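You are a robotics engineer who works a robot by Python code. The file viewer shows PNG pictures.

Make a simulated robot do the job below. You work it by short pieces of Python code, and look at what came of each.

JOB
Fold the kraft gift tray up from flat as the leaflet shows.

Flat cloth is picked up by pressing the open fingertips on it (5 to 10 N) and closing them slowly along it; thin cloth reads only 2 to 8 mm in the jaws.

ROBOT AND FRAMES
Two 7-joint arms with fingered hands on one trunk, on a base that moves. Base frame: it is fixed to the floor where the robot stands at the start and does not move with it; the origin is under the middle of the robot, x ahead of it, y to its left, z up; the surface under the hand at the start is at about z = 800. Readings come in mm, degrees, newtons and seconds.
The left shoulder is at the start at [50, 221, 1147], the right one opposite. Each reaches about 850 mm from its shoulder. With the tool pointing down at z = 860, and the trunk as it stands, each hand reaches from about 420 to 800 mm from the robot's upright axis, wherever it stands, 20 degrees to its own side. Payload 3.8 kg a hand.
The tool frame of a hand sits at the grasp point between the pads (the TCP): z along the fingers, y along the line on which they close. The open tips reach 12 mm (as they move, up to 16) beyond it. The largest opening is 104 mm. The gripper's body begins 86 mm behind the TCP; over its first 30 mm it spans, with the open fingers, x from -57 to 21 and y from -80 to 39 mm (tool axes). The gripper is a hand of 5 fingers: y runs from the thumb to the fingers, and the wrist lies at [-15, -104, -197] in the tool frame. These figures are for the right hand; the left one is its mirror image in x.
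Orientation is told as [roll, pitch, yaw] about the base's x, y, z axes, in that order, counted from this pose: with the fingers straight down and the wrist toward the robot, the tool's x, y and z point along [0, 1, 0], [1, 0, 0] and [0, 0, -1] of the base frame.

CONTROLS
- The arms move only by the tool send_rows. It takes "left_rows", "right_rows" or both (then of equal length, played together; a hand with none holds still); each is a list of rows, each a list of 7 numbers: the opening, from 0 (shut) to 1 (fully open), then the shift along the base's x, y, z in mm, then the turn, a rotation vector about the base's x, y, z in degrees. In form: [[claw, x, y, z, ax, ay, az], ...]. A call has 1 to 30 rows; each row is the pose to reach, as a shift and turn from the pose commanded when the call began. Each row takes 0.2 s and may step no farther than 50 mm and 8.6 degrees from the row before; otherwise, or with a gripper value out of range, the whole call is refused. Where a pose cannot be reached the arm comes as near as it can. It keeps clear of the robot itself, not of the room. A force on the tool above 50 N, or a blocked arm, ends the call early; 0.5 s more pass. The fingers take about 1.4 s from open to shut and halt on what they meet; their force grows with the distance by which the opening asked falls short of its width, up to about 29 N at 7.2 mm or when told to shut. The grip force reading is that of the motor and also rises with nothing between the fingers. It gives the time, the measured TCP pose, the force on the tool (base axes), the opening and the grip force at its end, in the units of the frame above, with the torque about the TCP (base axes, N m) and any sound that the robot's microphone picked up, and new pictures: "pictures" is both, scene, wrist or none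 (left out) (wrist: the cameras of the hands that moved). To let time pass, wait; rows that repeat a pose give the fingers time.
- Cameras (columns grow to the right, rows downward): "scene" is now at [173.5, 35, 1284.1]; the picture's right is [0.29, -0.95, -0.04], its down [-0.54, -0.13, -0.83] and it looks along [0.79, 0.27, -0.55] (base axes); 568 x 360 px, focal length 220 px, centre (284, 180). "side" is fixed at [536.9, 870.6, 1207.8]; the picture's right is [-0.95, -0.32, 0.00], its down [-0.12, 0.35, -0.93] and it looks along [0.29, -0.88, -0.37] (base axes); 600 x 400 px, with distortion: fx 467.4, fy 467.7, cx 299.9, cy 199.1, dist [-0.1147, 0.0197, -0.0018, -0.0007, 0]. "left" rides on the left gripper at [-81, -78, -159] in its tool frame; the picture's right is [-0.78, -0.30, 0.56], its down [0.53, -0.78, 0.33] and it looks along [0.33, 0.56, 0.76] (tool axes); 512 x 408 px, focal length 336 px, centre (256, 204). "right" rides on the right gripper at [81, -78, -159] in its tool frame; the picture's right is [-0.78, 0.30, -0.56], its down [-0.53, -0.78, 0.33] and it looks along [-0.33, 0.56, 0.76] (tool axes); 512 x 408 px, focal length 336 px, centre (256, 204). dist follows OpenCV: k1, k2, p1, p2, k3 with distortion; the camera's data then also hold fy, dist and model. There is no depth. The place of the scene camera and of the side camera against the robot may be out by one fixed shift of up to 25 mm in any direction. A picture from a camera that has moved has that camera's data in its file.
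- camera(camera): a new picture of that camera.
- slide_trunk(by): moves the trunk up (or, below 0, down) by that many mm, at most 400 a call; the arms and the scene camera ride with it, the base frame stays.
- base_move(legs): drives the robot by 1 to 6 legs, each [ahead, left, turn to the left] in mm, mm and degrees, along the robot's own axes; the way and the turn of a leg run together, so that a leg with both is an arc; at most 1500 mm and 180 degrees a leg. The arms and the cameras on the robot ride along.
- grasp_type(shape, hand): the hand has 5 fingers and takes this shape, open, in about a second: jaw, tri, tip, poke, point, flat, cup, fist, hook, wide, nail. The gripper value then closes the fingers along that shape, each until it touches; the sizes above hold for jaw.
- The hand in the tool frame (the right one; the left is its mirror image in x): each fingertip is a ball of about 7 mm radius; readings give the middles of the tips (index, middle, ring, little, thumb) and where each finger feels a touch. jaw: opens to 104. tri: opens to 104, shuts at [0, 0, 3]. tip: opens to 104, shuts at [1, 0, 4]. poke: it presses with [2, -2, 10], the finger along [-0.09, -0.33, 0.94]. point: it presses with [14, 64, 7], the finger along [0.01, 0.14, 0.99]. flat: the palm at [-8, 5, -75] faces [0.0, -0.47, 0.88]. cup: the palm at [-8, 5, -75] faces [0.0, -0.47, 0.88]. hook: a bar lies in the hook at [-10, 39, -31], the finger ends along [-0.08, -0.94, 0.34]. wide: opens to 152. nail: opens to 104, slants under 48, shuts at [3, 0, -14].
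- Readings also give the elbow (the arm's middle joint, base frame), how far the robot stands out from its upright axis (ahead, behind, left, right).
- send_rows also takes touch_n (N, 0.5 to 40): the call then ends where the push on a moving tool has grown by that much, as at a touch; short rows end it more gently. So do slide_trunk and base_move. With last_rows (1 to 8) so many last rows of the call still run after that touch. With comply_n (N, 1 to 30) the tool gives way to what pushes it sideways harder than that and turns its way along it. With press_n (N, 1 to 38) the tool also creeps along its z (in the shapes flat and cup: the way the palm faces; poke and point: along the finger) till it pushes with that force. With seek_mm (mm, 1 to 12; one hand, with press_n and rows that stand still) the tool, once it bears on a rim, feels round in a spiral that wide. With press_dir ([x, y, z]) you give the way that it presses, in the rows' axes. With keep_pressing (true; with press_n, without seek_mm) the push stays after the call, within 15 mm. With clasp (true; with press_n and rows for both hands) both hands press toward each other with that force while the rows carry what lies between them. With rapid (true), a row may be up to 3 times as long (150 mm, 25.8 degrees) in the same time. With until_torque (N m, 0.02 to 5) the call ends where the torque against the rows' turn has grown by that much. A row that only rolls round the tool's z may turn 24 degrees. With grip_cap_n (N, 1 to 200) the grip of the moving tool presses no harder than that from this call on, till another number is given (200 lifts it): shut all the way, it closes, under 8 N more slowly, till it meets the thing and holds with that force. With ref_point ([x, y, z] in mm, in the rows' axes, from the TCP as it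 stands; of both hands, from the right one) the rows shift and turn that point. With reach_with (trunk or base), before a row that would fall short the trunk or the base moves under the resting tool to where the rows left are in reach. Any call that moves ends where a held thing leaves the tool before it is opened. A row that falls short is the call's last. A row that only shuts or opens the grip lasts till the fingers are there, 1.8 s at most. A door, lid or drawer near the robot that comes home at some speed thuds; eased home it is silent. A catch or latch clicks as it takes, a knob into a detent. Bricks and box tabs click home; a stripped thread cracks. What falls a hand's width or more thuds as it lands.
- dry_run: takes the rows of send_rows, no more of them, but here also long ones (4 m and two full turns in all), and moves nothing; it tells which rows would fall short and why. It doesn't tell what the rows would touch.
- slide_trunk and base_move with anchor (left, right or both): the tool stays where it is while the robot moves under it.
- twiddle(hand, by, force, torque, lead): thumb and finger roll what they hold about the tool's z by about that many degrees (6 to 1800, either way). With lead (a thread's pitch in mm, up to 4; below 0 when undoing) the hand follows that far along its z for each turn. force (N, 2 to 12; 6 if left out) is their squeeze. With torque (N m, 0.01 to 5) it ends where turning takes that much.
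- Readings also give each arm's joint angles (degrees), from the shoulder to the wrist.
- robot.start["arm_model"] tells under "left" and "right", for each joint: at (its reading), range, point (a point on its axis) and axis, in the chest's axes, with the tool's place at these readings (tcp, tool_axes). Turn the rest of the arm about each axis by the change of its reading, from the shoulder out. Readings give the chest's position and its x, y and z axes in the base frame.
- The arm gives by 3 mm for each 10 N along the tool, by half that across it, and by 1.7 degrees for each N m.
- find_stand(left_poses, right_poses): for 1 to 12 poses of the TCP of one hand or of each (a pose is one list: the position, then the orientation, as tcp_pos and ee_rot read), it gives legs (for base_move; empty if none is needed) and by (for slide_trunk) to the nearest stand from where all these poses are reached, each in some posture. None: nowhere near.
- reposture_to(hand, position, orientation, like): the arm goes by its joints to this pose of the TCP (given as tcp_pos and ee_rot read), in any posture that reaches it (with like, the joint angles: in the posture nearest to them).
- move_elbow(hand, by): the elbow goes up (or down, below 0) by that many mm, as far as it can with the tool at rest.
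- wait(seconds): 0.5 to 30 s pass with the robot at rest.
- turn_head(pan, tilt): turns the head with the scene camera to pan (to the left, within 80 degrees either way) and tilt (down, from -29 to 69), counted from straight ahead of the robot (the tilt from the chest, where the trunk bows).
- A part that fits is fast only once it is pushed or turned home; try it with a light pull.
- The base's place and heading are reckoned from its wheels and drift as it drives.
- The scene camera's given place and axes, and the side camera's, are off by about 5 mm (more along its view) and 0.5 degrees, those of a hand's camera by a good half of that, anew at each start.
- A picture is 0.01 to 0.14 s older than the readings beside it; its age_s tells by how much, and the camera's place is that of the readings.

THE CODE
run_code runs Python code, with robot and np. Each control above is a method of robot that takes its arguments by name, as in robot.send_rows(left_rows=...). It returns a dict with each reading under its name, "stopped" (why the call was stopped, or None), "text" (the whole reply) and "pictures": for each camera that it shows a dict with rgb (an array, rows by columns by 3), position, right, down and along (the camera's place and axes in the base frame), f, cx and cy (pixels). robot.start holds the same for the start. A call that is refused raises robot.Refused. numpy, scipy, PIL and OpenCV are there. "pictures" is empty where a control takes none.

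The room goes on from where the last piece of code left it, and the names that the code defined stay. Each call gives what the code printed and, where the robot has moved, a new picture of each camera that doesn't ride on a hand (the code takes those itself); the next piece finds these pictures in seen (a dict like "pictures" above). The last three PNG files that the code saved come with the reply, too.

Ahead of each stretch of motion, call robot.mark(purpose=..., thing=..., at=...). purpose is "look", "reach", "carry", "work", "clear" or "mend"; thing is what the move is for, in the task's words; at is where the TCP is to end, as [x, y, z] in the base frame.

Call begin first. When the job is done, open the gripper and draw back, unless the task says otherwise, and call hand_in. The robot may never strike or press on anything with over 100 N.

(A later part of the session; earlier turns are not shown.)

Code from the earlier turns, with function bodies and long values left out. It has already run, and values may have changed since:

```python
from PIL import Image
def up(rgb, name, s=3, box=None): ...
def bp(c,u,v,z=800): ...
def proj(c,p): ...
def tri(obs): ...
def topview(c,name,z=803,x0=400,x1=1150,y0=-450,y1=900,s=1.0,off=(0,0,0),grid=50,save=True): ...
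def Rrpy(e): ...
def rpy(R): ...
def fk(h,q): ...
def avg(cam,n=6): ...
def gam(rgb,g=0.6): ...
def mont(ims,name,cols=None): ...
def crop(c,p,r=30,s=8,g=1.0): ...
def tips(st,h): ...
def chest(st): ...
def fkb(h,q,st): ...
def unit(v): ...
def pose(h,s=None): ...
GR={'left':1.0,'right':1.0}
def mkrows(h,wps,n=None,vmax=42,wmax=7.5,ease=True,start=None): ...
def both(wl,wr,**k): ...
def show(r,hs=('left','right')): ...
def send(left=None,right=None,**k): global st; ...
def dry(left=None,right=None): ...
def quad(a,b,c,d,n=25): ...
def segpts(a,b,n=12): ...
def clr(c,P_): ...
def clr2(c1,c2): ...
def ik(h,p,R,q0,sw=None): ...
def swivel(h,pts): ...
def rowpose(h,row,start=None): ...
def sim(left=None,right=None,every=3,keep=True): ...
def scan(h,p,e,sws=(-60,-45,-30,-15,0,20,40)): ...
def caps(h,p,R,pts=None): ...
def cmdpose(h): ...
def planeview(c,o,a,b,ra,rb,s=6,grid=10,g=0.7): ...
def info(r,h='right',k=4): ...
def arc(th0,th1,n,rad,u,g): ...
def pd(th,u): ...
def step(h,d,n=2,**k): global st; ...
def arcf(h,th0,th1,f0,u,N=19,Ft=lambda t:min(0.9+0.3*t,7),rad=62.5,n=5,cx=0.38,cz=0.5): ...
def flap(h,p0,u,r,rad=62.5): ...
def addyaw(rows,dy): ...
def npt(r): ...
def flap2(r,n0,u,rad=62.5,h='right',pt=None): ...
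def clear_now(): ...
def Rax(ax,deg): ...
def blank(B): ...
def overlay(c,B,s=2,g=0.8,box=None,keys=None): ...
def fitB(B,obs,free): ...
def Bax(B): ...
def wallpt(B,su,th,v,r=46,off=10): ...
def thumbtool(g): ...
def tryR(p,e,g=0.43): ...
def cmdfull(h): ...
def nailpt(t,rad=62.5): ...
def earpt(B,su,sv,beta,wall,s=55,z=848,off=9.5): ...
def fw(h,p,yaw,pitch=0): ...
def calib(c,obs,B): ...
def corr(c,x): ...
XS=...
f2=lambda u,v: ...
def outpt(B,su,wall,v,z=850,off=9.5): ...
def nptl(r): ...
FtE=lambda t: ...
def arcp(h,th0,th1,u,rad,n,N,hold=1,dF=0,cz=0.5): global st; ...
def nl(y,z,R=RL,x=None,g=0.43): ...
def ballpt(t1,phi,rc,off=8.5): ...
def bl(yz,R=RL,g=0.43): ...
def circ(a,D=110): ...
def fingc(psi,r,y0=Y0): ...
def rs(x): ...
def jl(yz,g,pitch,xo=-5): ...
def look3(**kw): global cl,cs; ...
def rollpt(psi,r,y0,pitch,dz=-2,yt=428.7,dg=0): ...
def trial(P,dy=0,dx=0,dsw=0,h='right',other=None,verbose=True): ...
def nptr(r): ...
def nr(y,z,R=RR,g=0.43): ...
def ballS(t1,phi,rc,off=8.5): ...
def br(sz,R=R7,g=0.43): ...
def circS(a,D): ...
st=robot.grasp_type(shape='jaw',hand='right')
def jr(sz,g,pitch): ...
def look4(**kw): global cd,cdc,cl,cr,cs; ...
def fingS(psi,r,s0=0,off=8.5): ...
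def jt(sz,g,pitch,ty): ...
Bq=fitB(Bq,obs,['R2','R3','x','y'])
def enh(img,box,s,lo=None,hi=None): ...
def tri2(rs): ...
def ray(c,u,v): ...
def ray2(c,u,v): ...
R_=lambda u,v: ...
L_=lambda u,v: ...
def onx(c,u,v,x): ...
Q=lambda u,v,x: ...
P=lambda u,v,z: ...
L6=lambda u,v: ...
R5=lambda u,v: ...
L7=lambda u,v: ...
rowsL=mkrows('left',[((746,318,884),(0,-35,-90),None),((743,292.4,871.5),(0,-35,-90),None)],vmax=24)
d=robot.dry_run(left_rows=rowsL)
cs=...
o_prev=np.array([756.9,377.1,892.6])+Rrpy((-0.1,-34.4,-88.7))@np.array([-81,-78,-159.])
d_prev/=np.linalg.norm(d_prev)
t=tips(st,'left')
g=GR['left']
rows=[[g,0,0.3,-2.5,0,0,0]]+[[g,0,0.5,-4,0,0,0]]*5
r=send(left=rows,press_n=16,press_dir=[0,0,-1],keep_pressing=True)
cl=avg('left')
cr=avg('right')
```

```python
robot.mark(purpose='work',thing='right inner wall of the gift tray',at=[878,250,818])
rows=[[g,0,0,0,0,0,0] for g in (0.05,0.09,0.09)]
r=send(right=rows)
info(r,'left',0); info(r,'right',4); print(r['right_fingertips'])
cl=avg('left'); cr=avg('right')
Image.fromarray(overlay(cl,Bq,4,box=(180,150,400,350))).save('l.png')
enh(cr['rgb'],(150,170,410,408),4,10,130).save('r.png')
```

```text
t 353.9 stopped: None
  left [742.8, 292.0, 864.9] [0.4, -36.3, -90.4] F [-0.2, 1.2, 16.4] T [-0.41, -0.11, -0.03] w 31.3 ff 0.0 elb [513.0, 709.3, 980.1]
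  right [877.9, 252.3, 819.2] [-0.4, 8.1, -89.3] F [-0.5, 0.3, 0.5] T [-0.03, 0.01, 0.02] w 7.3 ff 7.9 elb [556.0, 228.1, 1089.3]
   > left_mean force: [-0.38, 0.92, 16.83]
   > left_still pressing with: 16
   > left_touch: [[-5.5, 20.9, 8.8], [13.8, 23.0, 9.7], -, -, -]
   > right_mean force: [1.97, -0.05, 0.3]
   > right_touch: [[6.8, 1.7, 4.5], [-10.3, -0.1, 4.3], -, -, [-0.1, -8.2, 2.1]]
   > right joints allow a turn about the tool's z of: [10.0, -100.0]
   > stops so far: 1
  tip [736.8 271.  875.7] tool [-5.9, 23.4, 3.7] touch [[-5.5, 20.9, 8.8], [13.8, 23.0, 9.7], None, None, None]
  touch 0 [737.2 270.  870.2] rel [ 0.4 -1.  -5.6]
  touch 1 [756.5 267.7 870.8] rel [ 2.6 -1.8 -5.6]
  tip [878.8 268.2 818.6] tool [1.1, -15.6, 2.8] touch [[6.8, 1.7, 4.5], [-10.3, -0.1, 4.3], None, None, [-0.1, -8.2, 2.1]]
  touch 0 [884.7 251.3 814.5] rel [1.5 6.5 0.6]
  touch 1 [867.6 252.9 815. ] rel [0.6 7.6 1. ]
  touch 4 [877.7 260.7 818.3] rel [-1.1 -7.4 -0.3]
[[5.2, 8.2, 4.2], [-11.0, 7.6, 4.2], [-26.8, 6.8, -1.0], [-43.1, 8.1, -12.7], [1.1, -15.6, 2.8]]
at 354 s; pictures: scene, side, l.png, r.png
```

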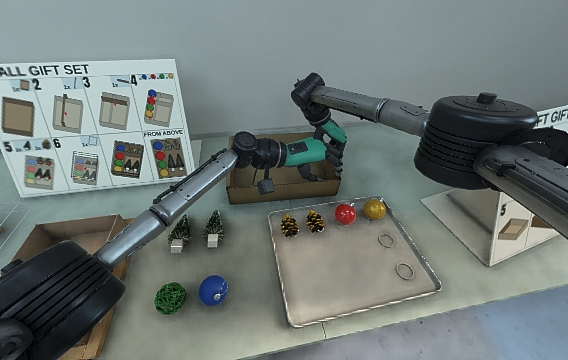

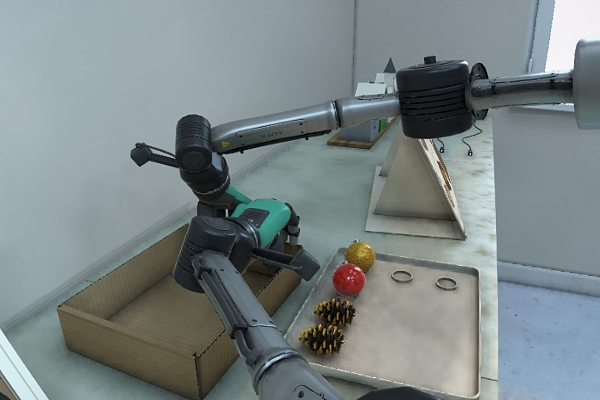

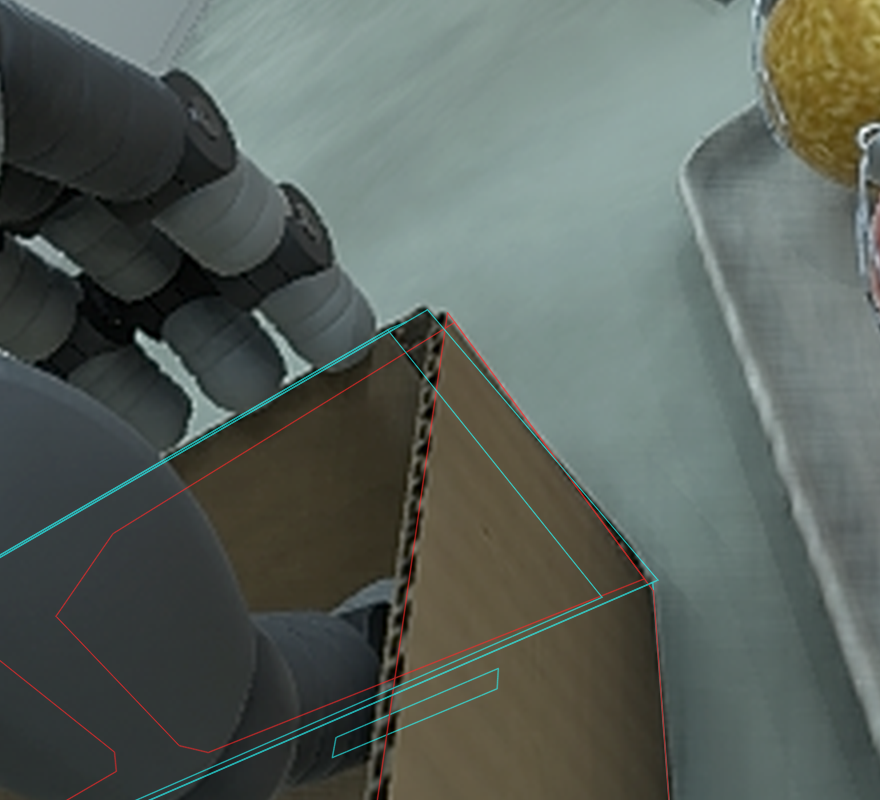

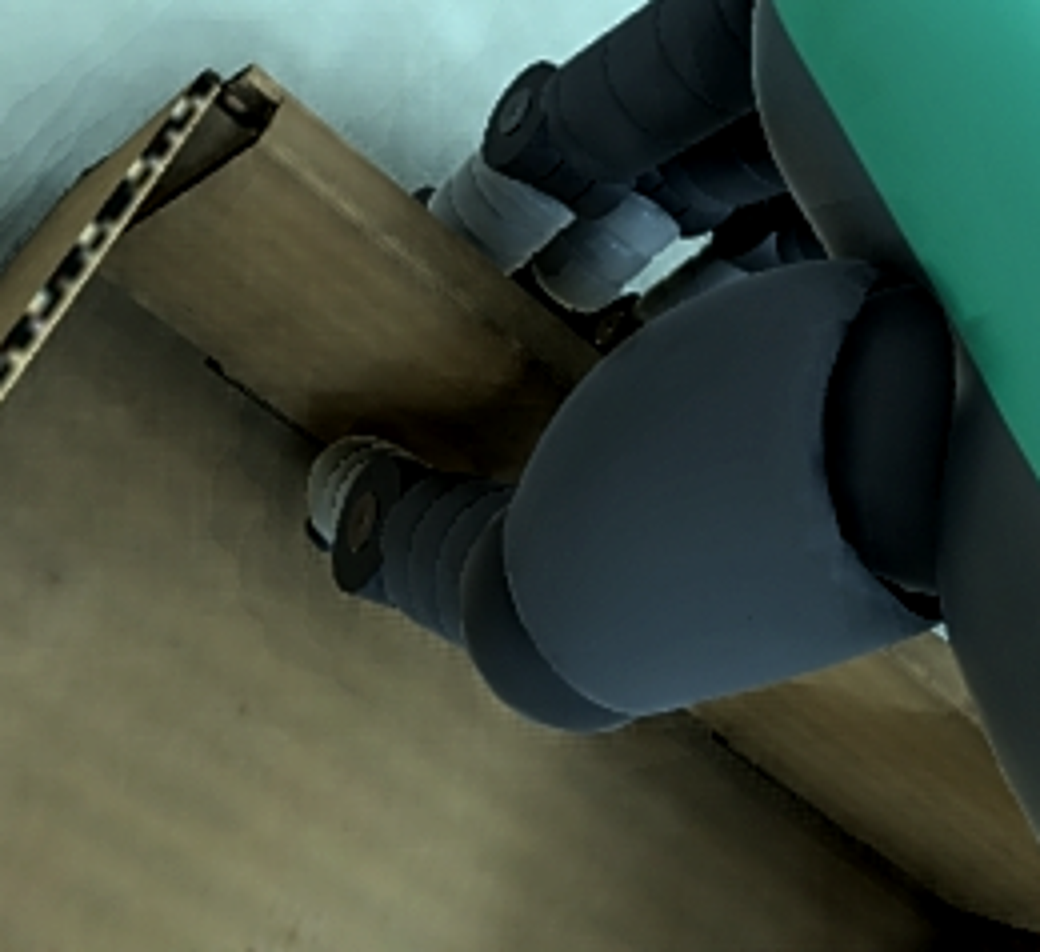

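```python
enh(cl['rgb'],(235,200,315,260),14,5,170).save('l.png')
enh(cr['rgb'],(170,175,250,295),10,10,120).save('r.png')
enh(cr['rgb'],(310,335,410,408),12,5,90).save('d.png')
```

```text
at 354 s; pictures: l.png, r.png, d.png
```

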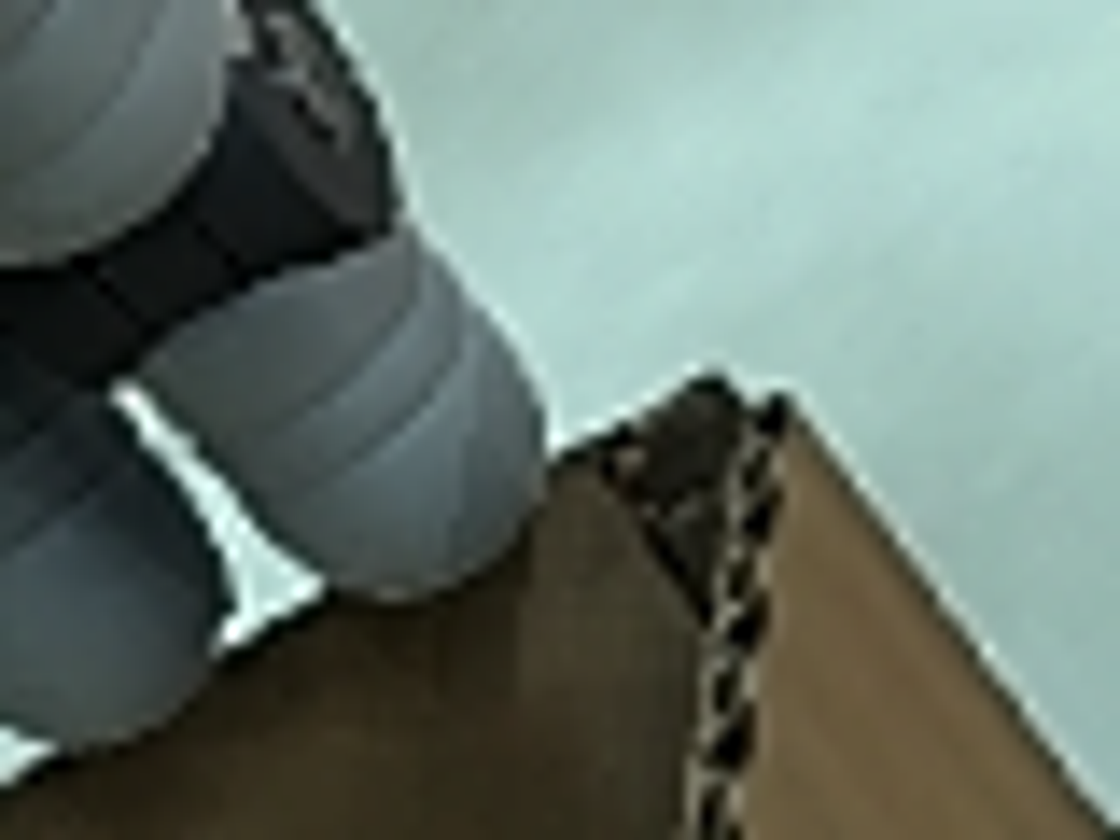

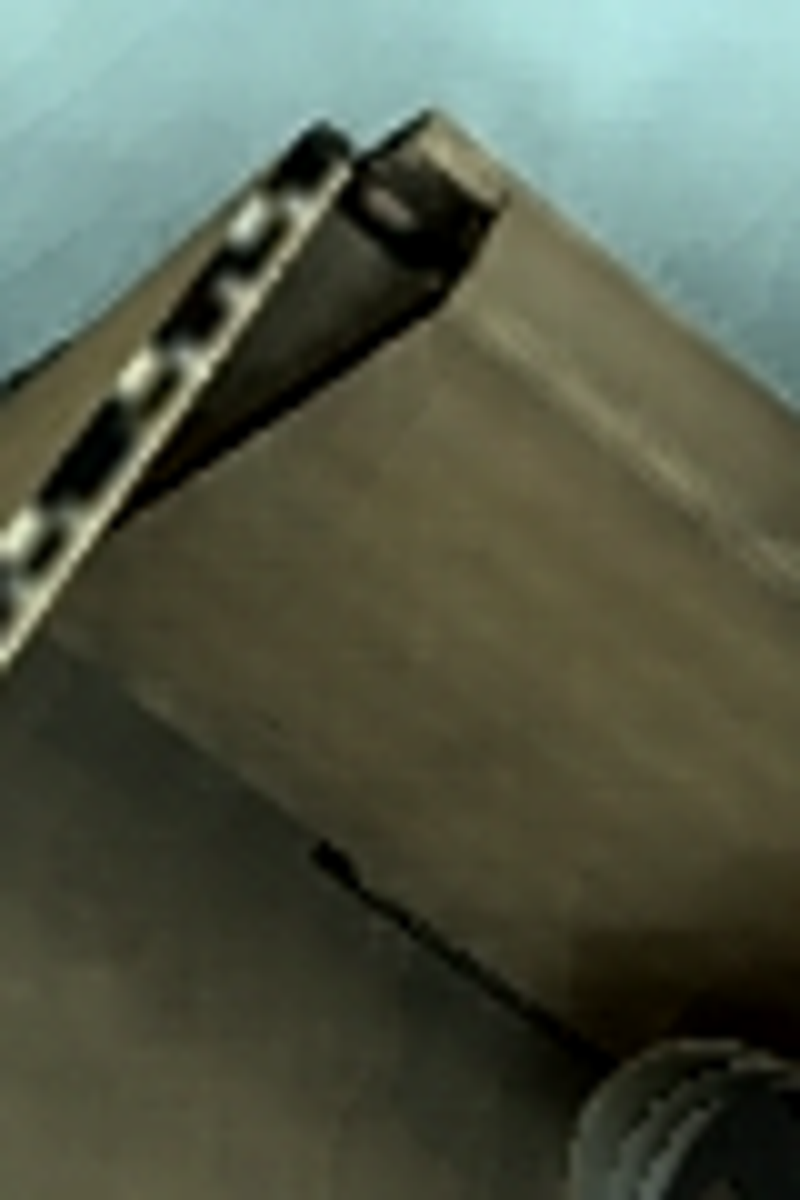

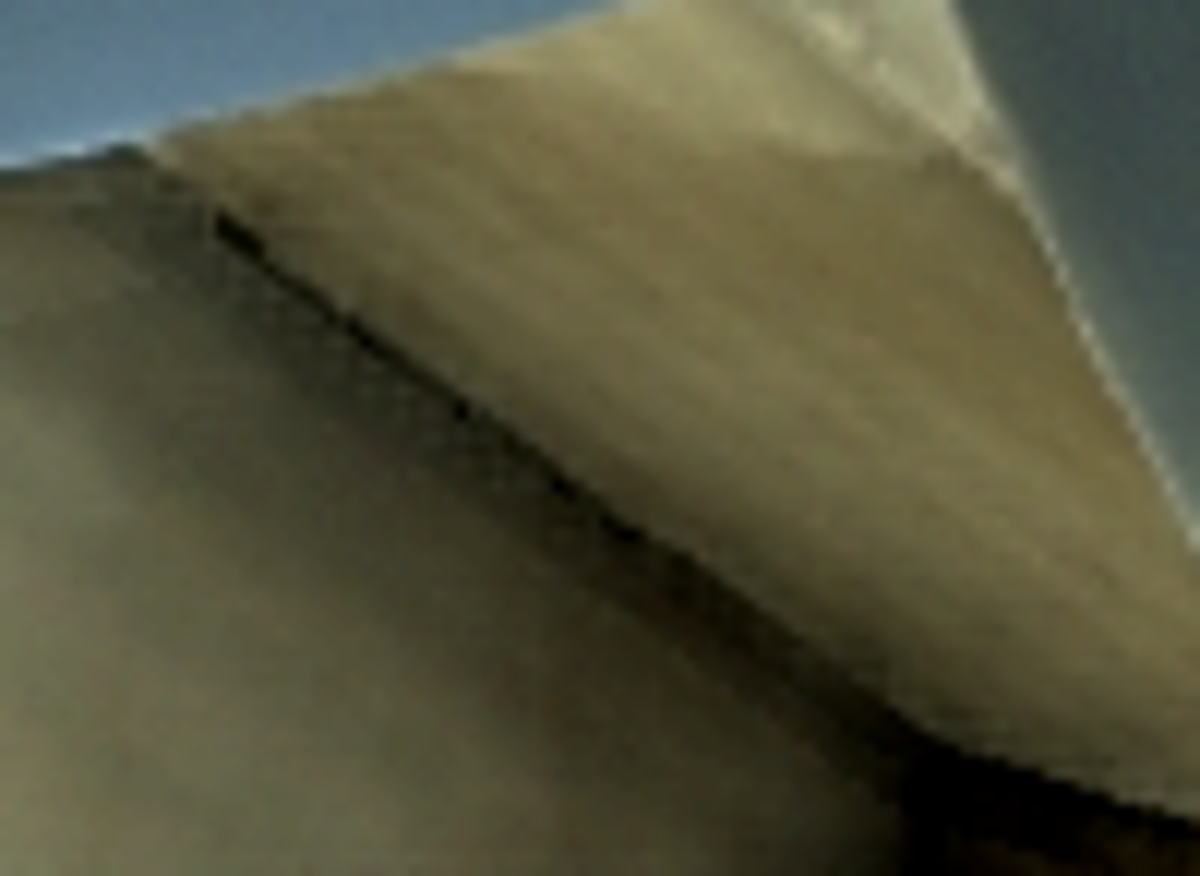

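```python
robot.mark(purpose='work',thing='top of the right end wall of the gift tray',at=[743,291,861])
g=GR['left']
rows=[[g,0,-0.5,0,0,0,0]]*6
r=send(left=rows,press_n=30,press_dir=[0,0,-1],keep_pressing=True)
info(r,'left',0); info(r,'right',4); print(r['right_fingertips'])
cl=avg('left'); cr=avg('right')
enh(cl['rgb'],(235,200,315,260),14,5,170).save('l.png')
enh(cr['rgb'],(170,175,250,295),10,10,120).save('r.png')
```

```text
t 355.6 stopped: None
  left [742.7, 290.7, 861.6] [0.8, -37.5, -90.8] F [-0.7, 2.3, 30.1] T [-0.84, -0.28, -0.04] w 33.9 ff 0.0 elb [512.1, 709.8, 977.6]
  right [874.7, 251.0, 820.4] [-0.2, 8.1, -89.1] F [0.7, 0.5, 0.1] T [0.0, 0.01, 0.02] w 9.4 ff 1.1 elb [556.0, 228.1, 1089.3]
   > left_mean force: [-0.35, 1.48, 27.17]
   > left_still pressing with: 30
   > left_touch: [[-7.2, 23.9, 7.9], [14.1, 26.0, 11.7], -, -, -]
   > right_mean force: [0.8, -0.02, 0.0]
   > right_touch: [-, [-9.9, 1.0, 3.7], [-27.9, -0.8, 0.4], -, [0.0, -10.9, 2.9]]
   > left joints allow a turn about the tool's z of: [20.0, -20.0]
   > stops so far: 1
  tip [736.7 268.5 873.4] tool [-5.7, 24.9, 4.1] touch [[-7.2, 23.9, 7.9], [14.1, 26.0, 11.7], None, None, None]
  touch 0 [735.3 267.  869.8] rel [-1.5 -1.5 -3.6]
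  touch 1 [756.6 262.9 868.3] rel [ 3.4 -3.8 -6.2]
  tip [876.  269.5 820.5] tool [1.6, -18.3, 2.5] touch [None, [-9.9, 1.0, 3.7], [-27.9, -0.8, 0.4], None, [0.0, -10.9, 2.9]]
  touch 1 [864.8 250.4 816.6] rel [1.4 7.3 0.2]
  touch 2 [846.8 251.4 820.2] rel [-1.1  6.  -0.5]
  touch 4 [874.5 262.2 819.1] rel [-1.5 -7.3 -1.4]
[[6.7, 9.1, 4.2], [-11.4, 8.2, 2.9], [-26.9, 5.1, -0.9], [-42.8, 5.1, -11.6], [1.6, -18.3, 2.5]]
at 356 s; pictures: scene, side, l.png, r.png
```

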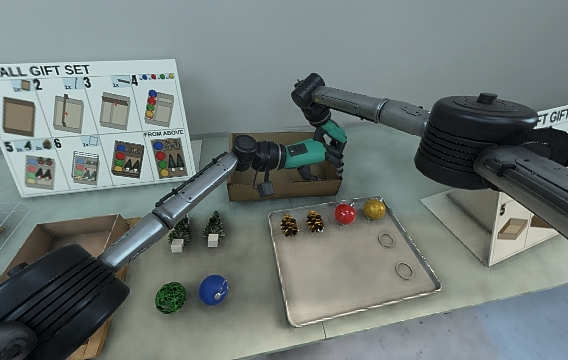

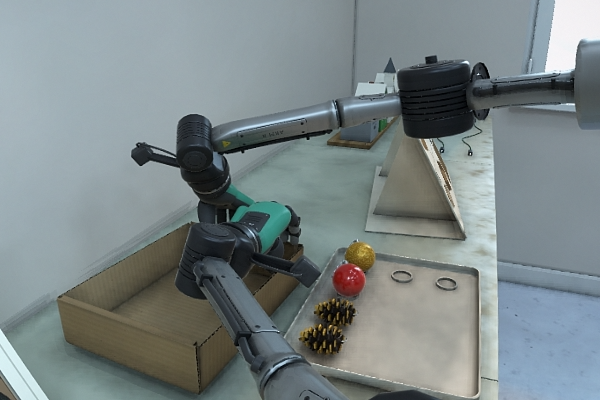

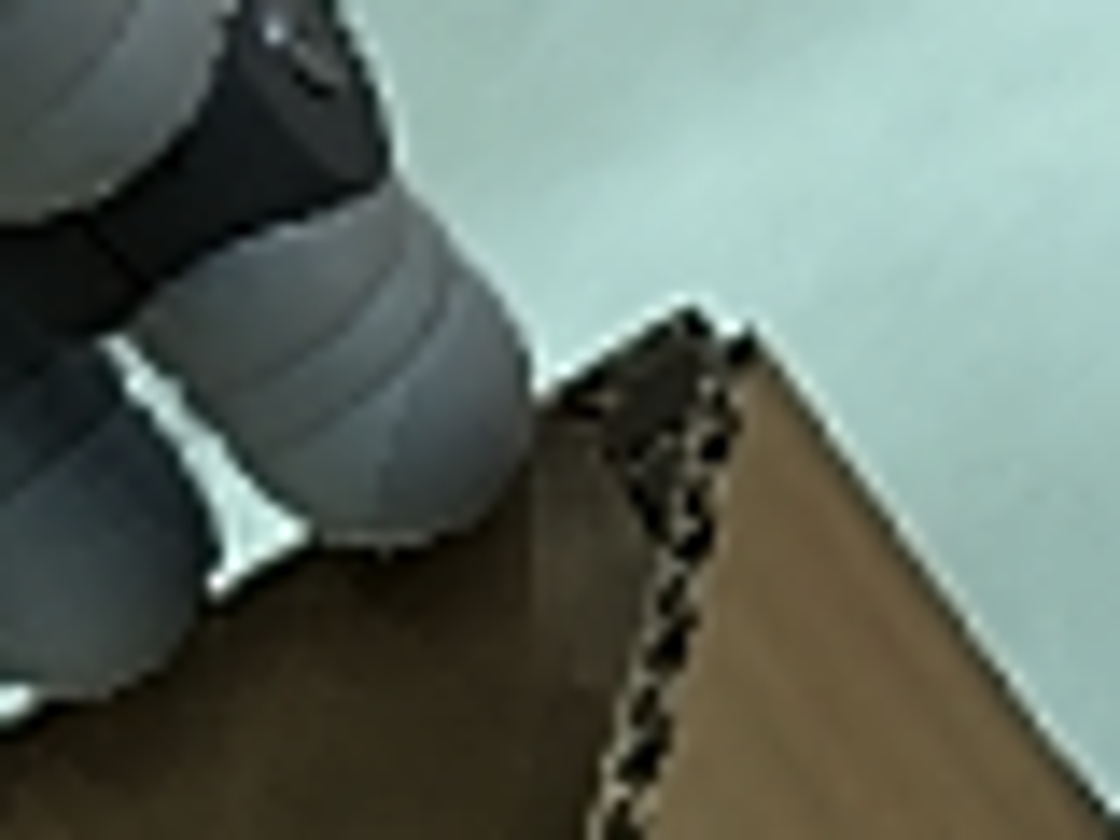

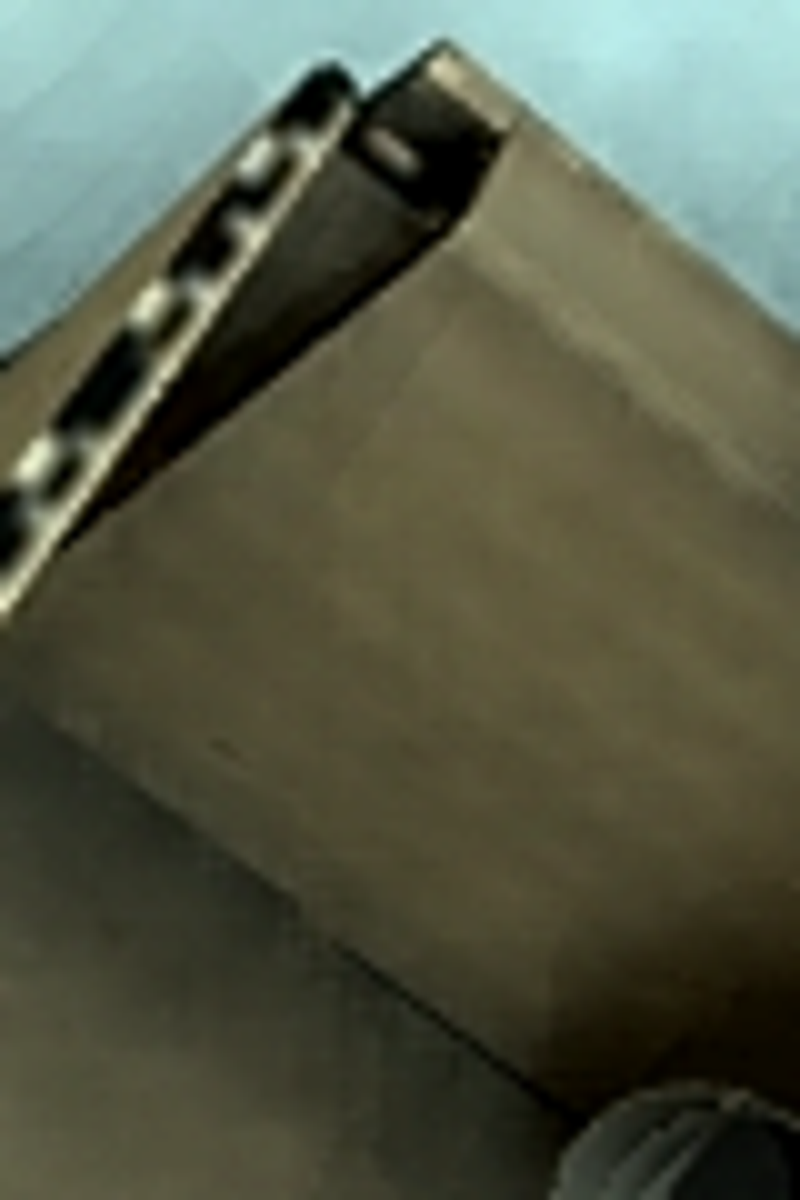

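```python
robot.mark(purpose='work',thing='right inner wall of the gift tray',at=[877,251,818])
rows=[[0.0,0,0.3*min(i,3),-0.3*min(i,3),0,0,0] for i in range(1,9)]
r=send(right=rows,grip_cap_n=14)
info(r,'left',0); info(r,'right',4); print(r['right_fingertips'])
cl=avg('left'); cr=avg('right')
enh(cl['rgb'],(235,200,315,260),14,5,170).save('l.png')
enh(cr['rgb'],(170,175,250,295),10,10,120).save('r.png')
```

```text
t 357.9 stopped: None
  left [743.1, 291.2, 862.9] [1.5, -37.5, -91.0] F [1.8, -0.4, 30.3] T [-0.72, -0.42, 0.06] w 32.5 ff 0.1 elb [511.4, 711.7, 978.5]
  right [874.9, 251.0, 819.9] [-0.2, 8.0, -89.1] F [0.2, -1.5, 0.8] T [-0.04, -0.03, 0.0] w 4.9 ff 14.3 elb [556.0, 228.1, 1089.3]
   > left_mean force: [-0.63, 0.8, 30.53]
   > left_still pressing with: 30
   > left_touch: [[-6.9, 20.0, 8.2], [14.4, 21.4, 10.9], -, -, -]
   > right_mean force: [0.53, -1.14, 0.01]
   > right_touch: [[6.1, 1.9, 3.1], [-10.6, 0.6, 4.1], [-26.6, -1.9, 0.7], -, [-0.7, -7.8, 2.5]]
   > right joints allow a turn about the tool's z of: [10.0, -100.0]
   > stops so far: 1
  tip [736.  268.5 873.7] tool [-6.8, 24.7, 5.2] touch [[-6.9, 20.0, 8.2], [14.4, 21.4, 10.9], None, None, None]
  touch 0 [736.1 270.4 868.4] rel [ 0.   1.9 -5.2]
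  touch 1 [757.4 267.6 867.6] rel [ 4.3 -2.6 -7.1]
  tip [875.2 263.9 820.2] tool [0.5, -12.8, 1.5] touch [[6.1, 1.9, 3.1], [-10.6, 0.6, 4.1], [-26.6, -1.9, 0.7], None, [-0.7, -7.8, 2.5]]
  touch 0 [881.  249.6 816.5] rel [0.3 4.7 2.1]
  touch 1 [864.3 250.8 815.8] rel [0.5 4.5 0.2]
  touch 2 [848.3 252.5 819.6] rel [ 0.   4.9 -0. ]
  touch 4 [874.1 259.1 818.5] rel [-1.1 -4.8 -1.7]
[[5.7, 6.8, 4.5], [-11.2, 5.1, 3.7], [-26.7, 2.9, 0.0], [-42.2, 2.7, -12.5], [0.5, -12.8, 1.5]]
at 358 s; pictures: scene, side, l.png, r.png
```

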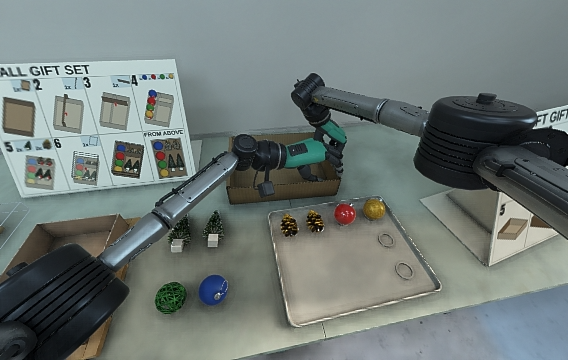

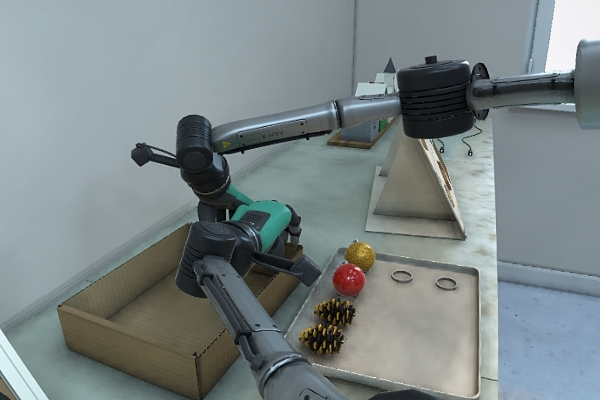

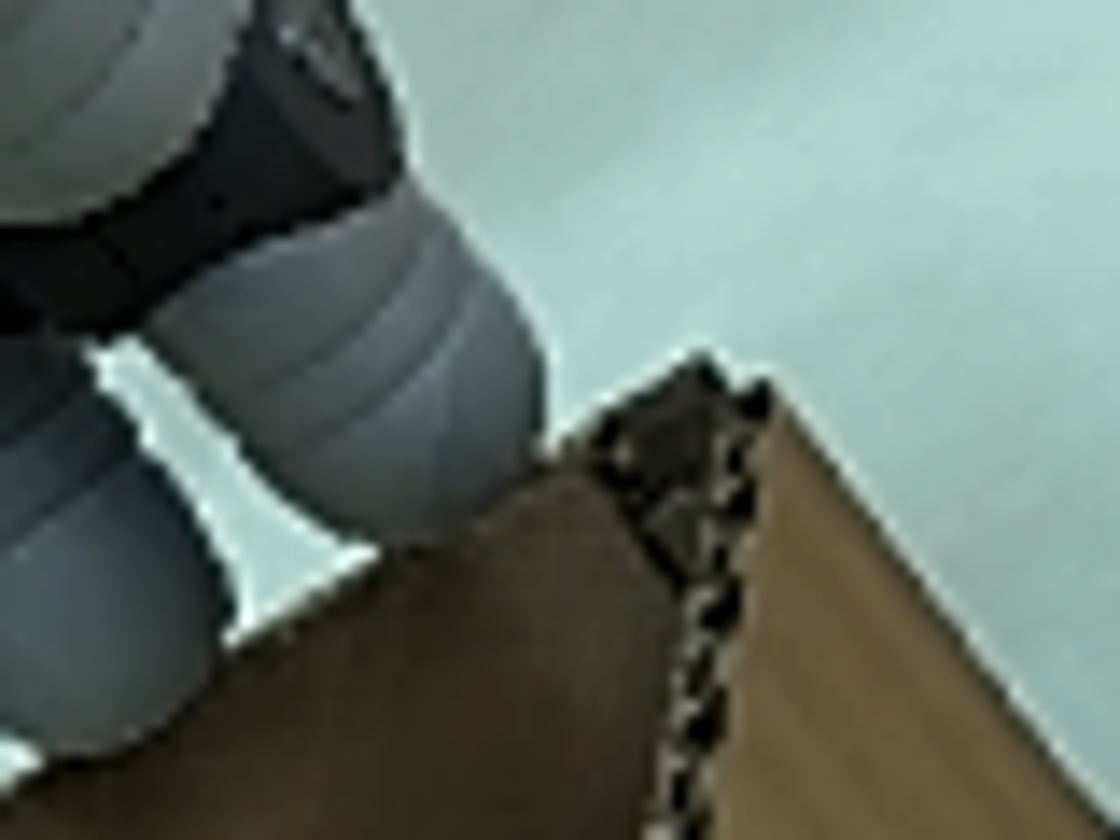

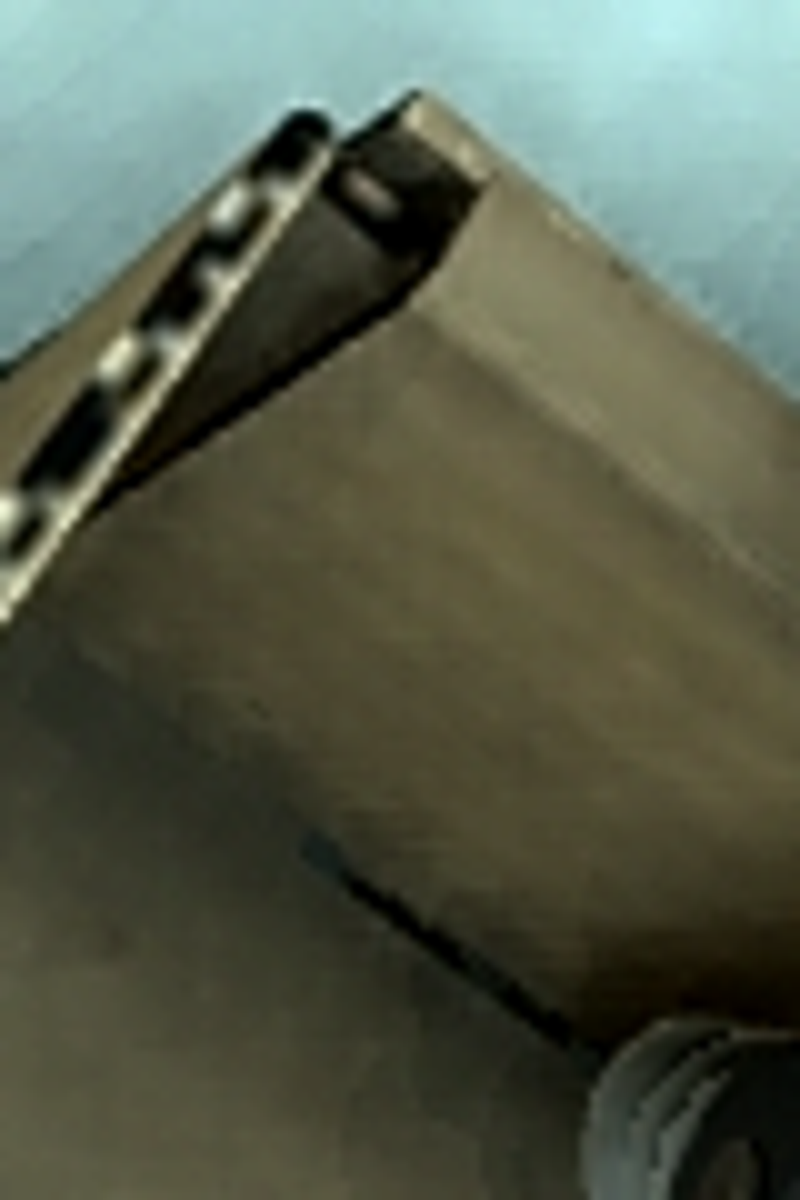

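```python
rows=[[g,0,0,0,0,0,0] for g in (0.09,0.09,0.09,0.14,0.14,0.14)]
r=send(right=rows)
info(r,'left',0); info(r,'right',4); print(r['right_fingertips'])
cl=avg('left'); cr=avg('right')
enh(cl['rgb'],(235,200,315,260),14,5,170).save('l.png')
enh(cr['rgb'],(170,175,250,295),10,10,120).save('r.png')
```

```text
t 360.4 stopped: None
  left [742.2, 291.1, 862.1] [1.4, -37.5, -91.1] F [-2.6, 0.7, 31.0] T [-0.76, -0.42, -0.08] w 32.3 ff 0.0 elb [511.4, 711.7, 978.5]
  right [876.1, 248.9, 817.9] [-0.2, 8.1, -89.1] F [0.3, 1.8, 1.2] T [-0.02, 0.03, -0.03] w 15.1 ff 0.1 elb [555.1, 226.5, 1089.7]
   > left_mean force: [0.24, 0.15, 30.35]
   > left_still pressing with: 30
   > left_touch: [[-6.1, 19.2, 8.6], [16.0, 21.8, 11.5], -, -, -]
   > right_mean force: [0.03, -0.18, 0.08]
   > right_touch: [-, -, -, -, [-1.1, -9.7, 1.9]]
   > right joints allow a turn about the tool's z of: [10.0, -100.0]
   > heard: click, click
   > stops so far: 1
  tip [736.5 270.8 872.6] tool [-5.4, 22.6, 4.0] touch [[-6.1, 19.2, 8.6], [16.0, 21.8, 11.5], None, None, None]
  touch 0 [735.9 270.7 866.8] rel [-0.6 -0.1 -5.7]
  touch 1 [758.  266.7 866.6] rel [ 4.3 -2.6 -8.2]
  tip [874.1 266.  817.5] tool [-1.7, -16.9, 2.8] touch [None, None, None, None, [-1.1, -9.7, 1.9]]
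  touch 4 [874.8 258.8 817.4] rel [ 0.7 -7.2 -0.1]
[[5.0, 13.8, 3.7], [-11.4, 13.5, 3.8], [-28.4, 14.3, 0.7], [-42.1, 16.9, -12.5], [-1.7, -16.9, 2.8]]
at 360 s; pictures: scene, side, l.png, r.png
```

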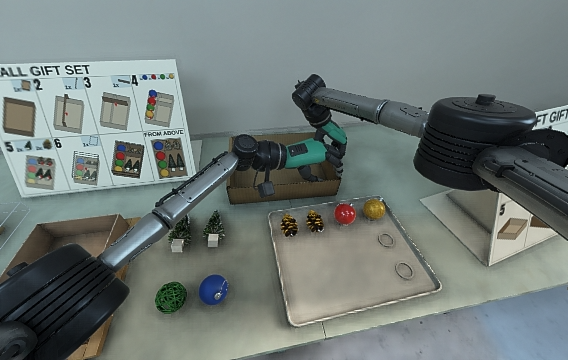

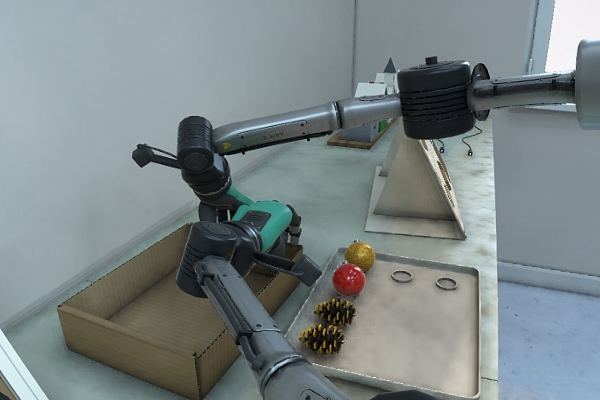

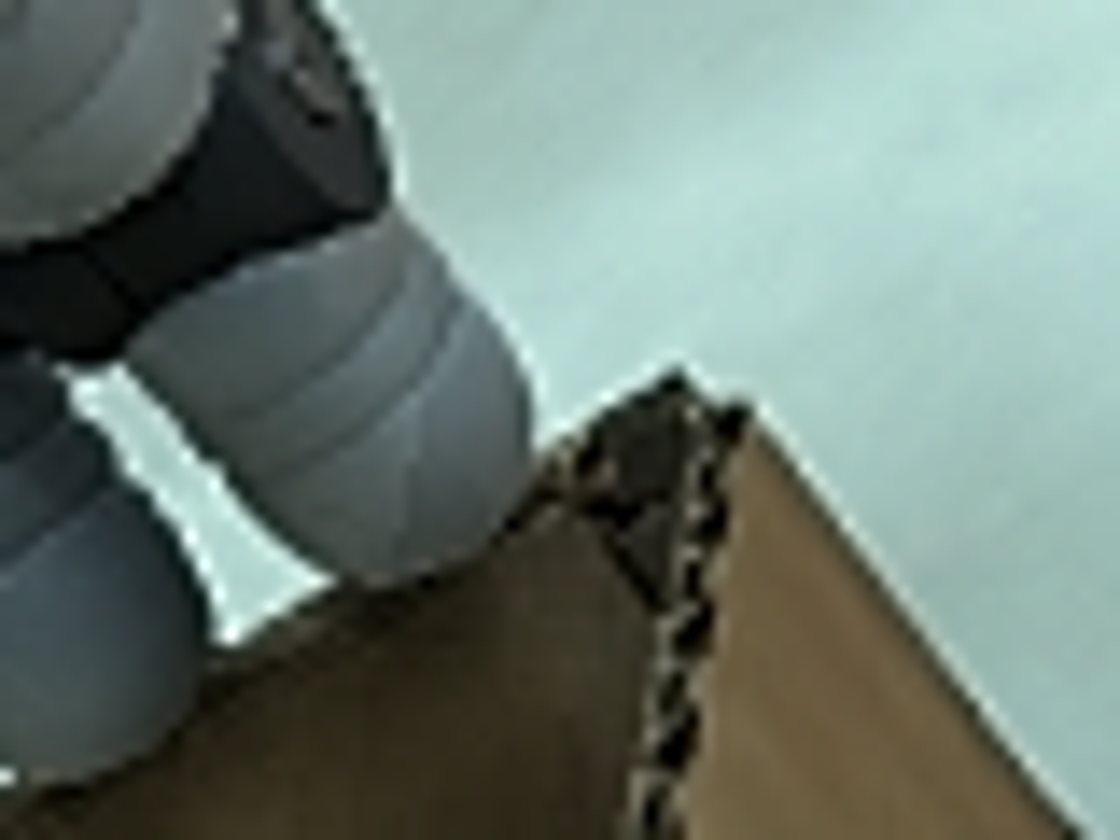

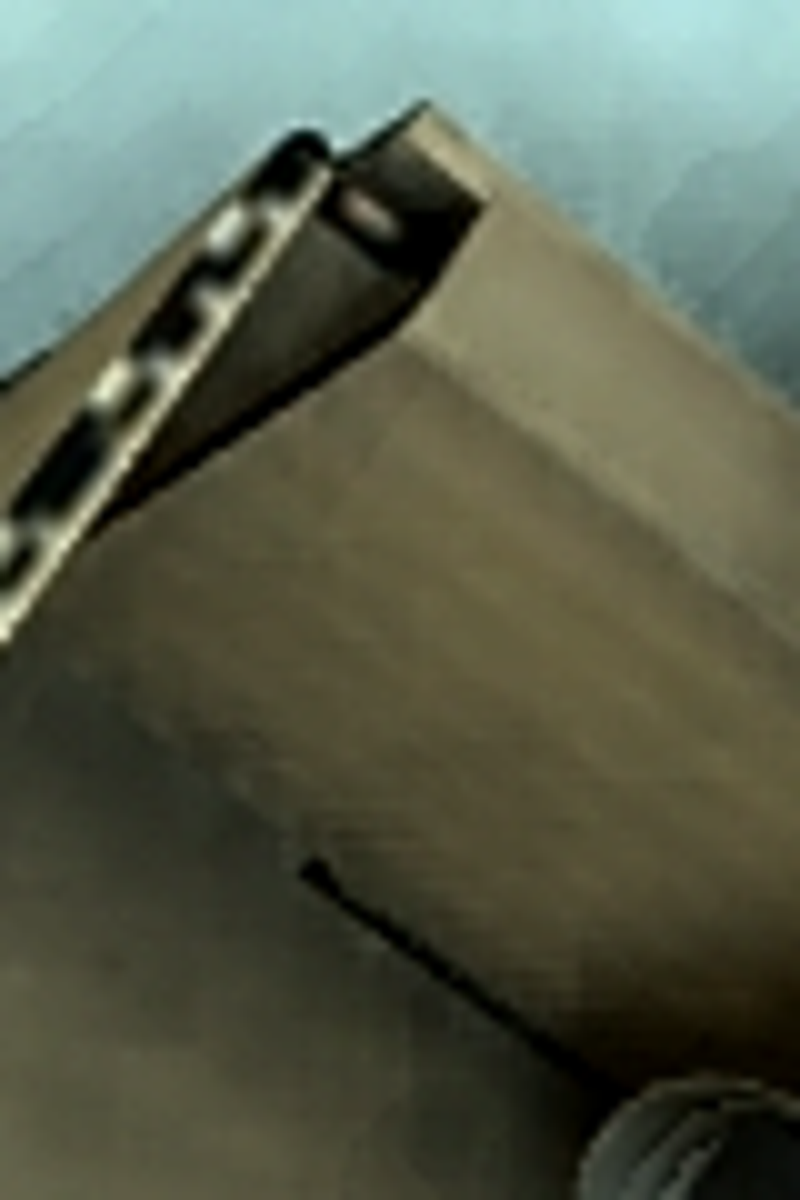

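```python
pc,Rc=cmdfull('left'); print(pc,rpy(Rc),pose('left')[0])
wl=[((743,295,880),(0,-35,-90),None),((740,350,900),(0,-34,-90),0.36),((720,440,945),(0,-29,-88),0.7),((690,510,968),(0,-25,-85),1.0)]
rowsL=mkrows('left',wl,vmax=34,wmax=6,start=(pc,Rc))
print(np.array(rowsL))
d=robot.dry_run(left_rows=rowsL); print(d['text'])
if 'every row is in reach' in d['text']:
    robot.mark(purpose='clear',thing='gift tray',at=[690,510,968])
    r=send(left=rowsL)
    cl=avg('left'); cr=avg('right')
    up(gam(cl['rgb'],0.7),'l.png',2)
    enh(cr['rgb'],(170,175,250,295),10,10,120).save('r.png')
```

```text
[743.3 292.4 841.5] [  0.  -35.  -90.1] [742.2 291.1 862.1]
[[  0.3  -0.    0.1   9.6   0.    0.    0. ]
 [  0.3  -0.2   1.7  33.6   0.    0.    0.1]
 [  0.3  -1.   17.8  47.9   0.2   0.    0.1]
 [  0.4  -3.   53.6  57.1   0.9   0.    0.1]
 [  0.4  -6.5  81.7  70.    2.    0.    0.3]
 [  0.5 -12.4 108.8  84.7   3.6   0.1   0.9]
 [  0.6 -19.8 135.7  98.5   5.3   0.1   1.7]
 [  0.8 -28.4 162.9 109.4   6.9   0.2   2.6]
 [  0.9 -39.8 190.2 118.7   8.4   0.3   3.7]
 [  1.  -49.8 210.7 124.8   9.6   0.4   4.7]
 [  1.  -53.3 217.6 126.5  10.    0.4   5.1]]
every row is in reach
left fingertips at the last pose, as now bent (base frame): [[686.0, 487.0, 974.0], [704.0, 488.0, 975.0], [719.0, 491.0, 978.0], [734.0, 494.0, 990.0], [688.0, 531.0, 955.0]]
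t 363.0 stopped: None
  left [689.6, 509.1, 968.6] [-0.2, -25.2, -85.1] F [0.9, 0.6, -0.2] T [-0.01, 0.01, -0.01] w 97.7 ff 0.0 elb [474.8, 930.2, 1036.9]
  right [878.1, 247.5, 815.8] [-0.3, 8.2, -89.2] F [1.9, -0.4, 0.1] T [-0.02, -0.04, 0.0] w 16.0 ff 0.1 elb [554.0, 224.4, 1091.5]
   > left joints allow a turn about the tool's z of: [150.0, -180.0]
   > stops so far: 1
at 364 s; pictures: scene, side, l.png, r.png
```

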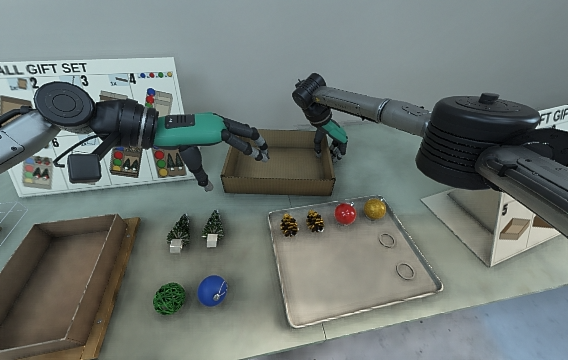

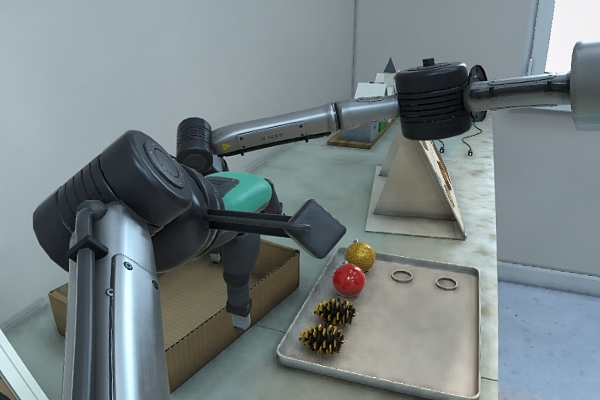

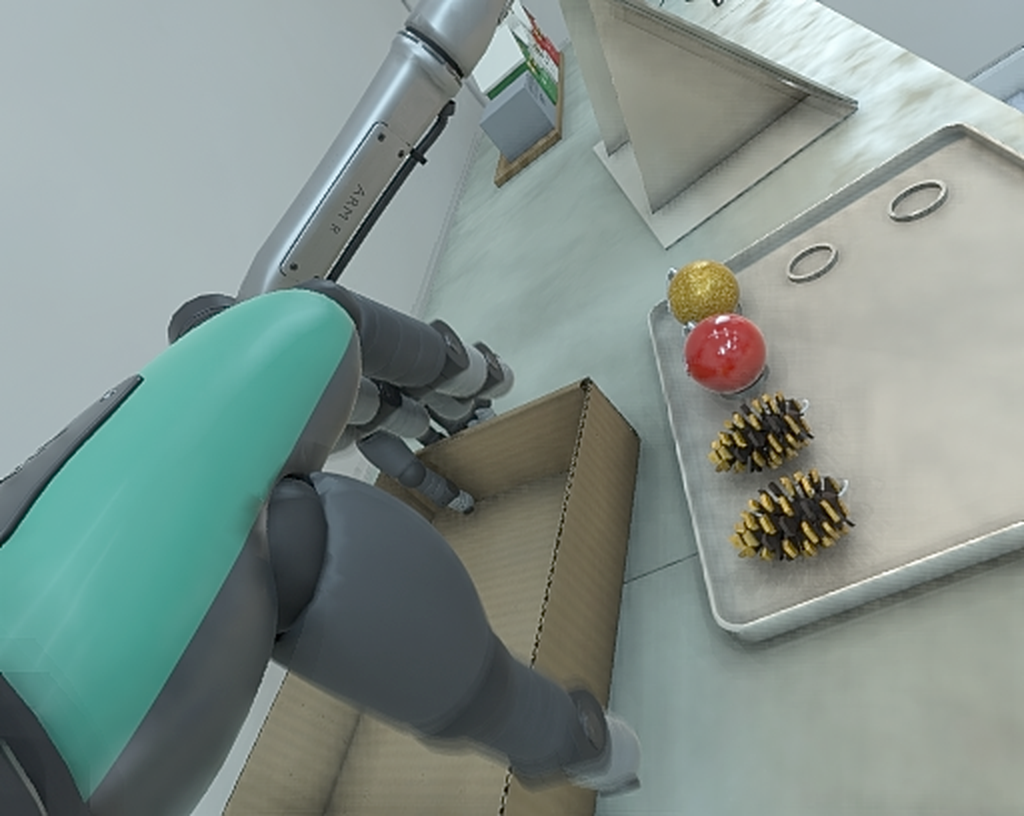

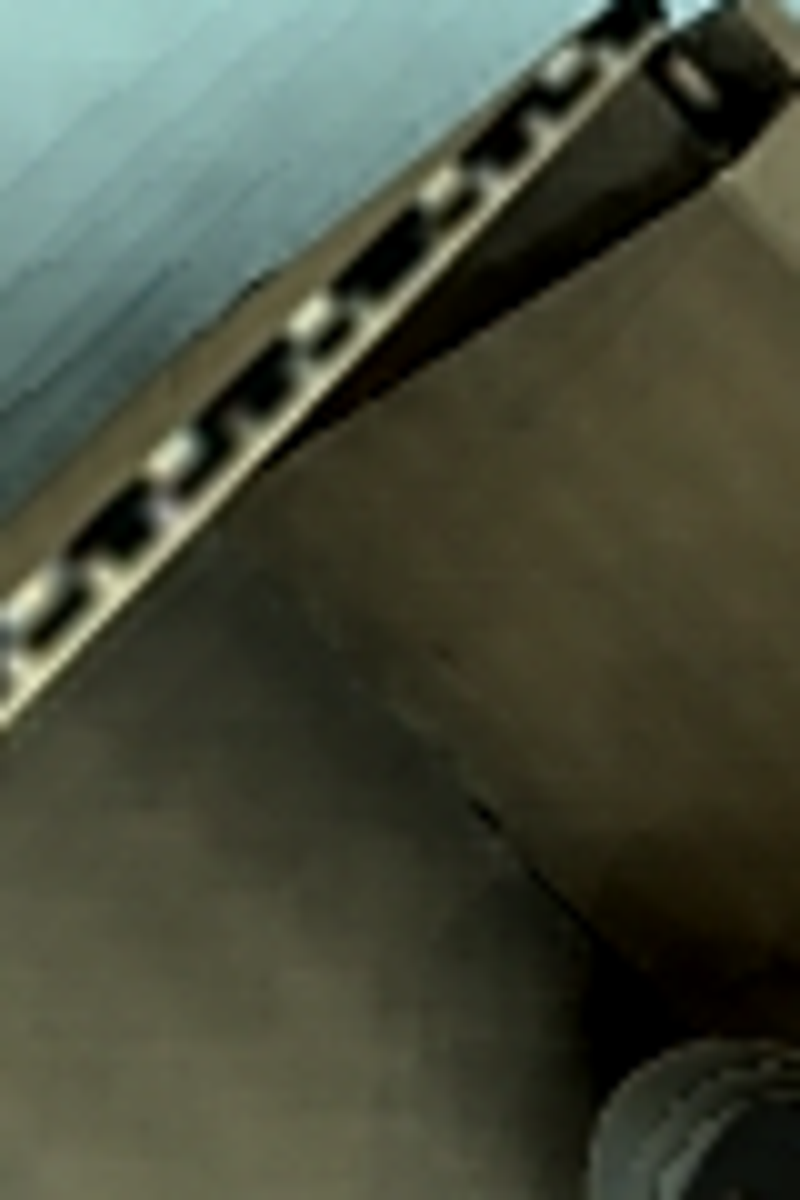

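```python
cl=avg('left'); cr=avg('right'); cs=avg('scene',8); cd=avg('side'); cdc=corr(cd,XS)
up(gam(cr['rgb'],0.7),'r.png',2)
enh(cl['rgb'],(180,175,330,295),7,5,150).save('l.png')
up(gam(cs['rgb'],0.7),'s.png',7,box=(200,100,370,215))
print(st['right_touch'],tips(st,'right'))
```

```text
Traceback (most recent call last):
  File "code179", line 6, in <module>
    print(st['right_touch'],tips(st,'right'))
          ~~^^^^^^^^^^^^^^^
KeyError: 'right_touch'
at 367 s; pictures: r.png, l.png, s.png
```

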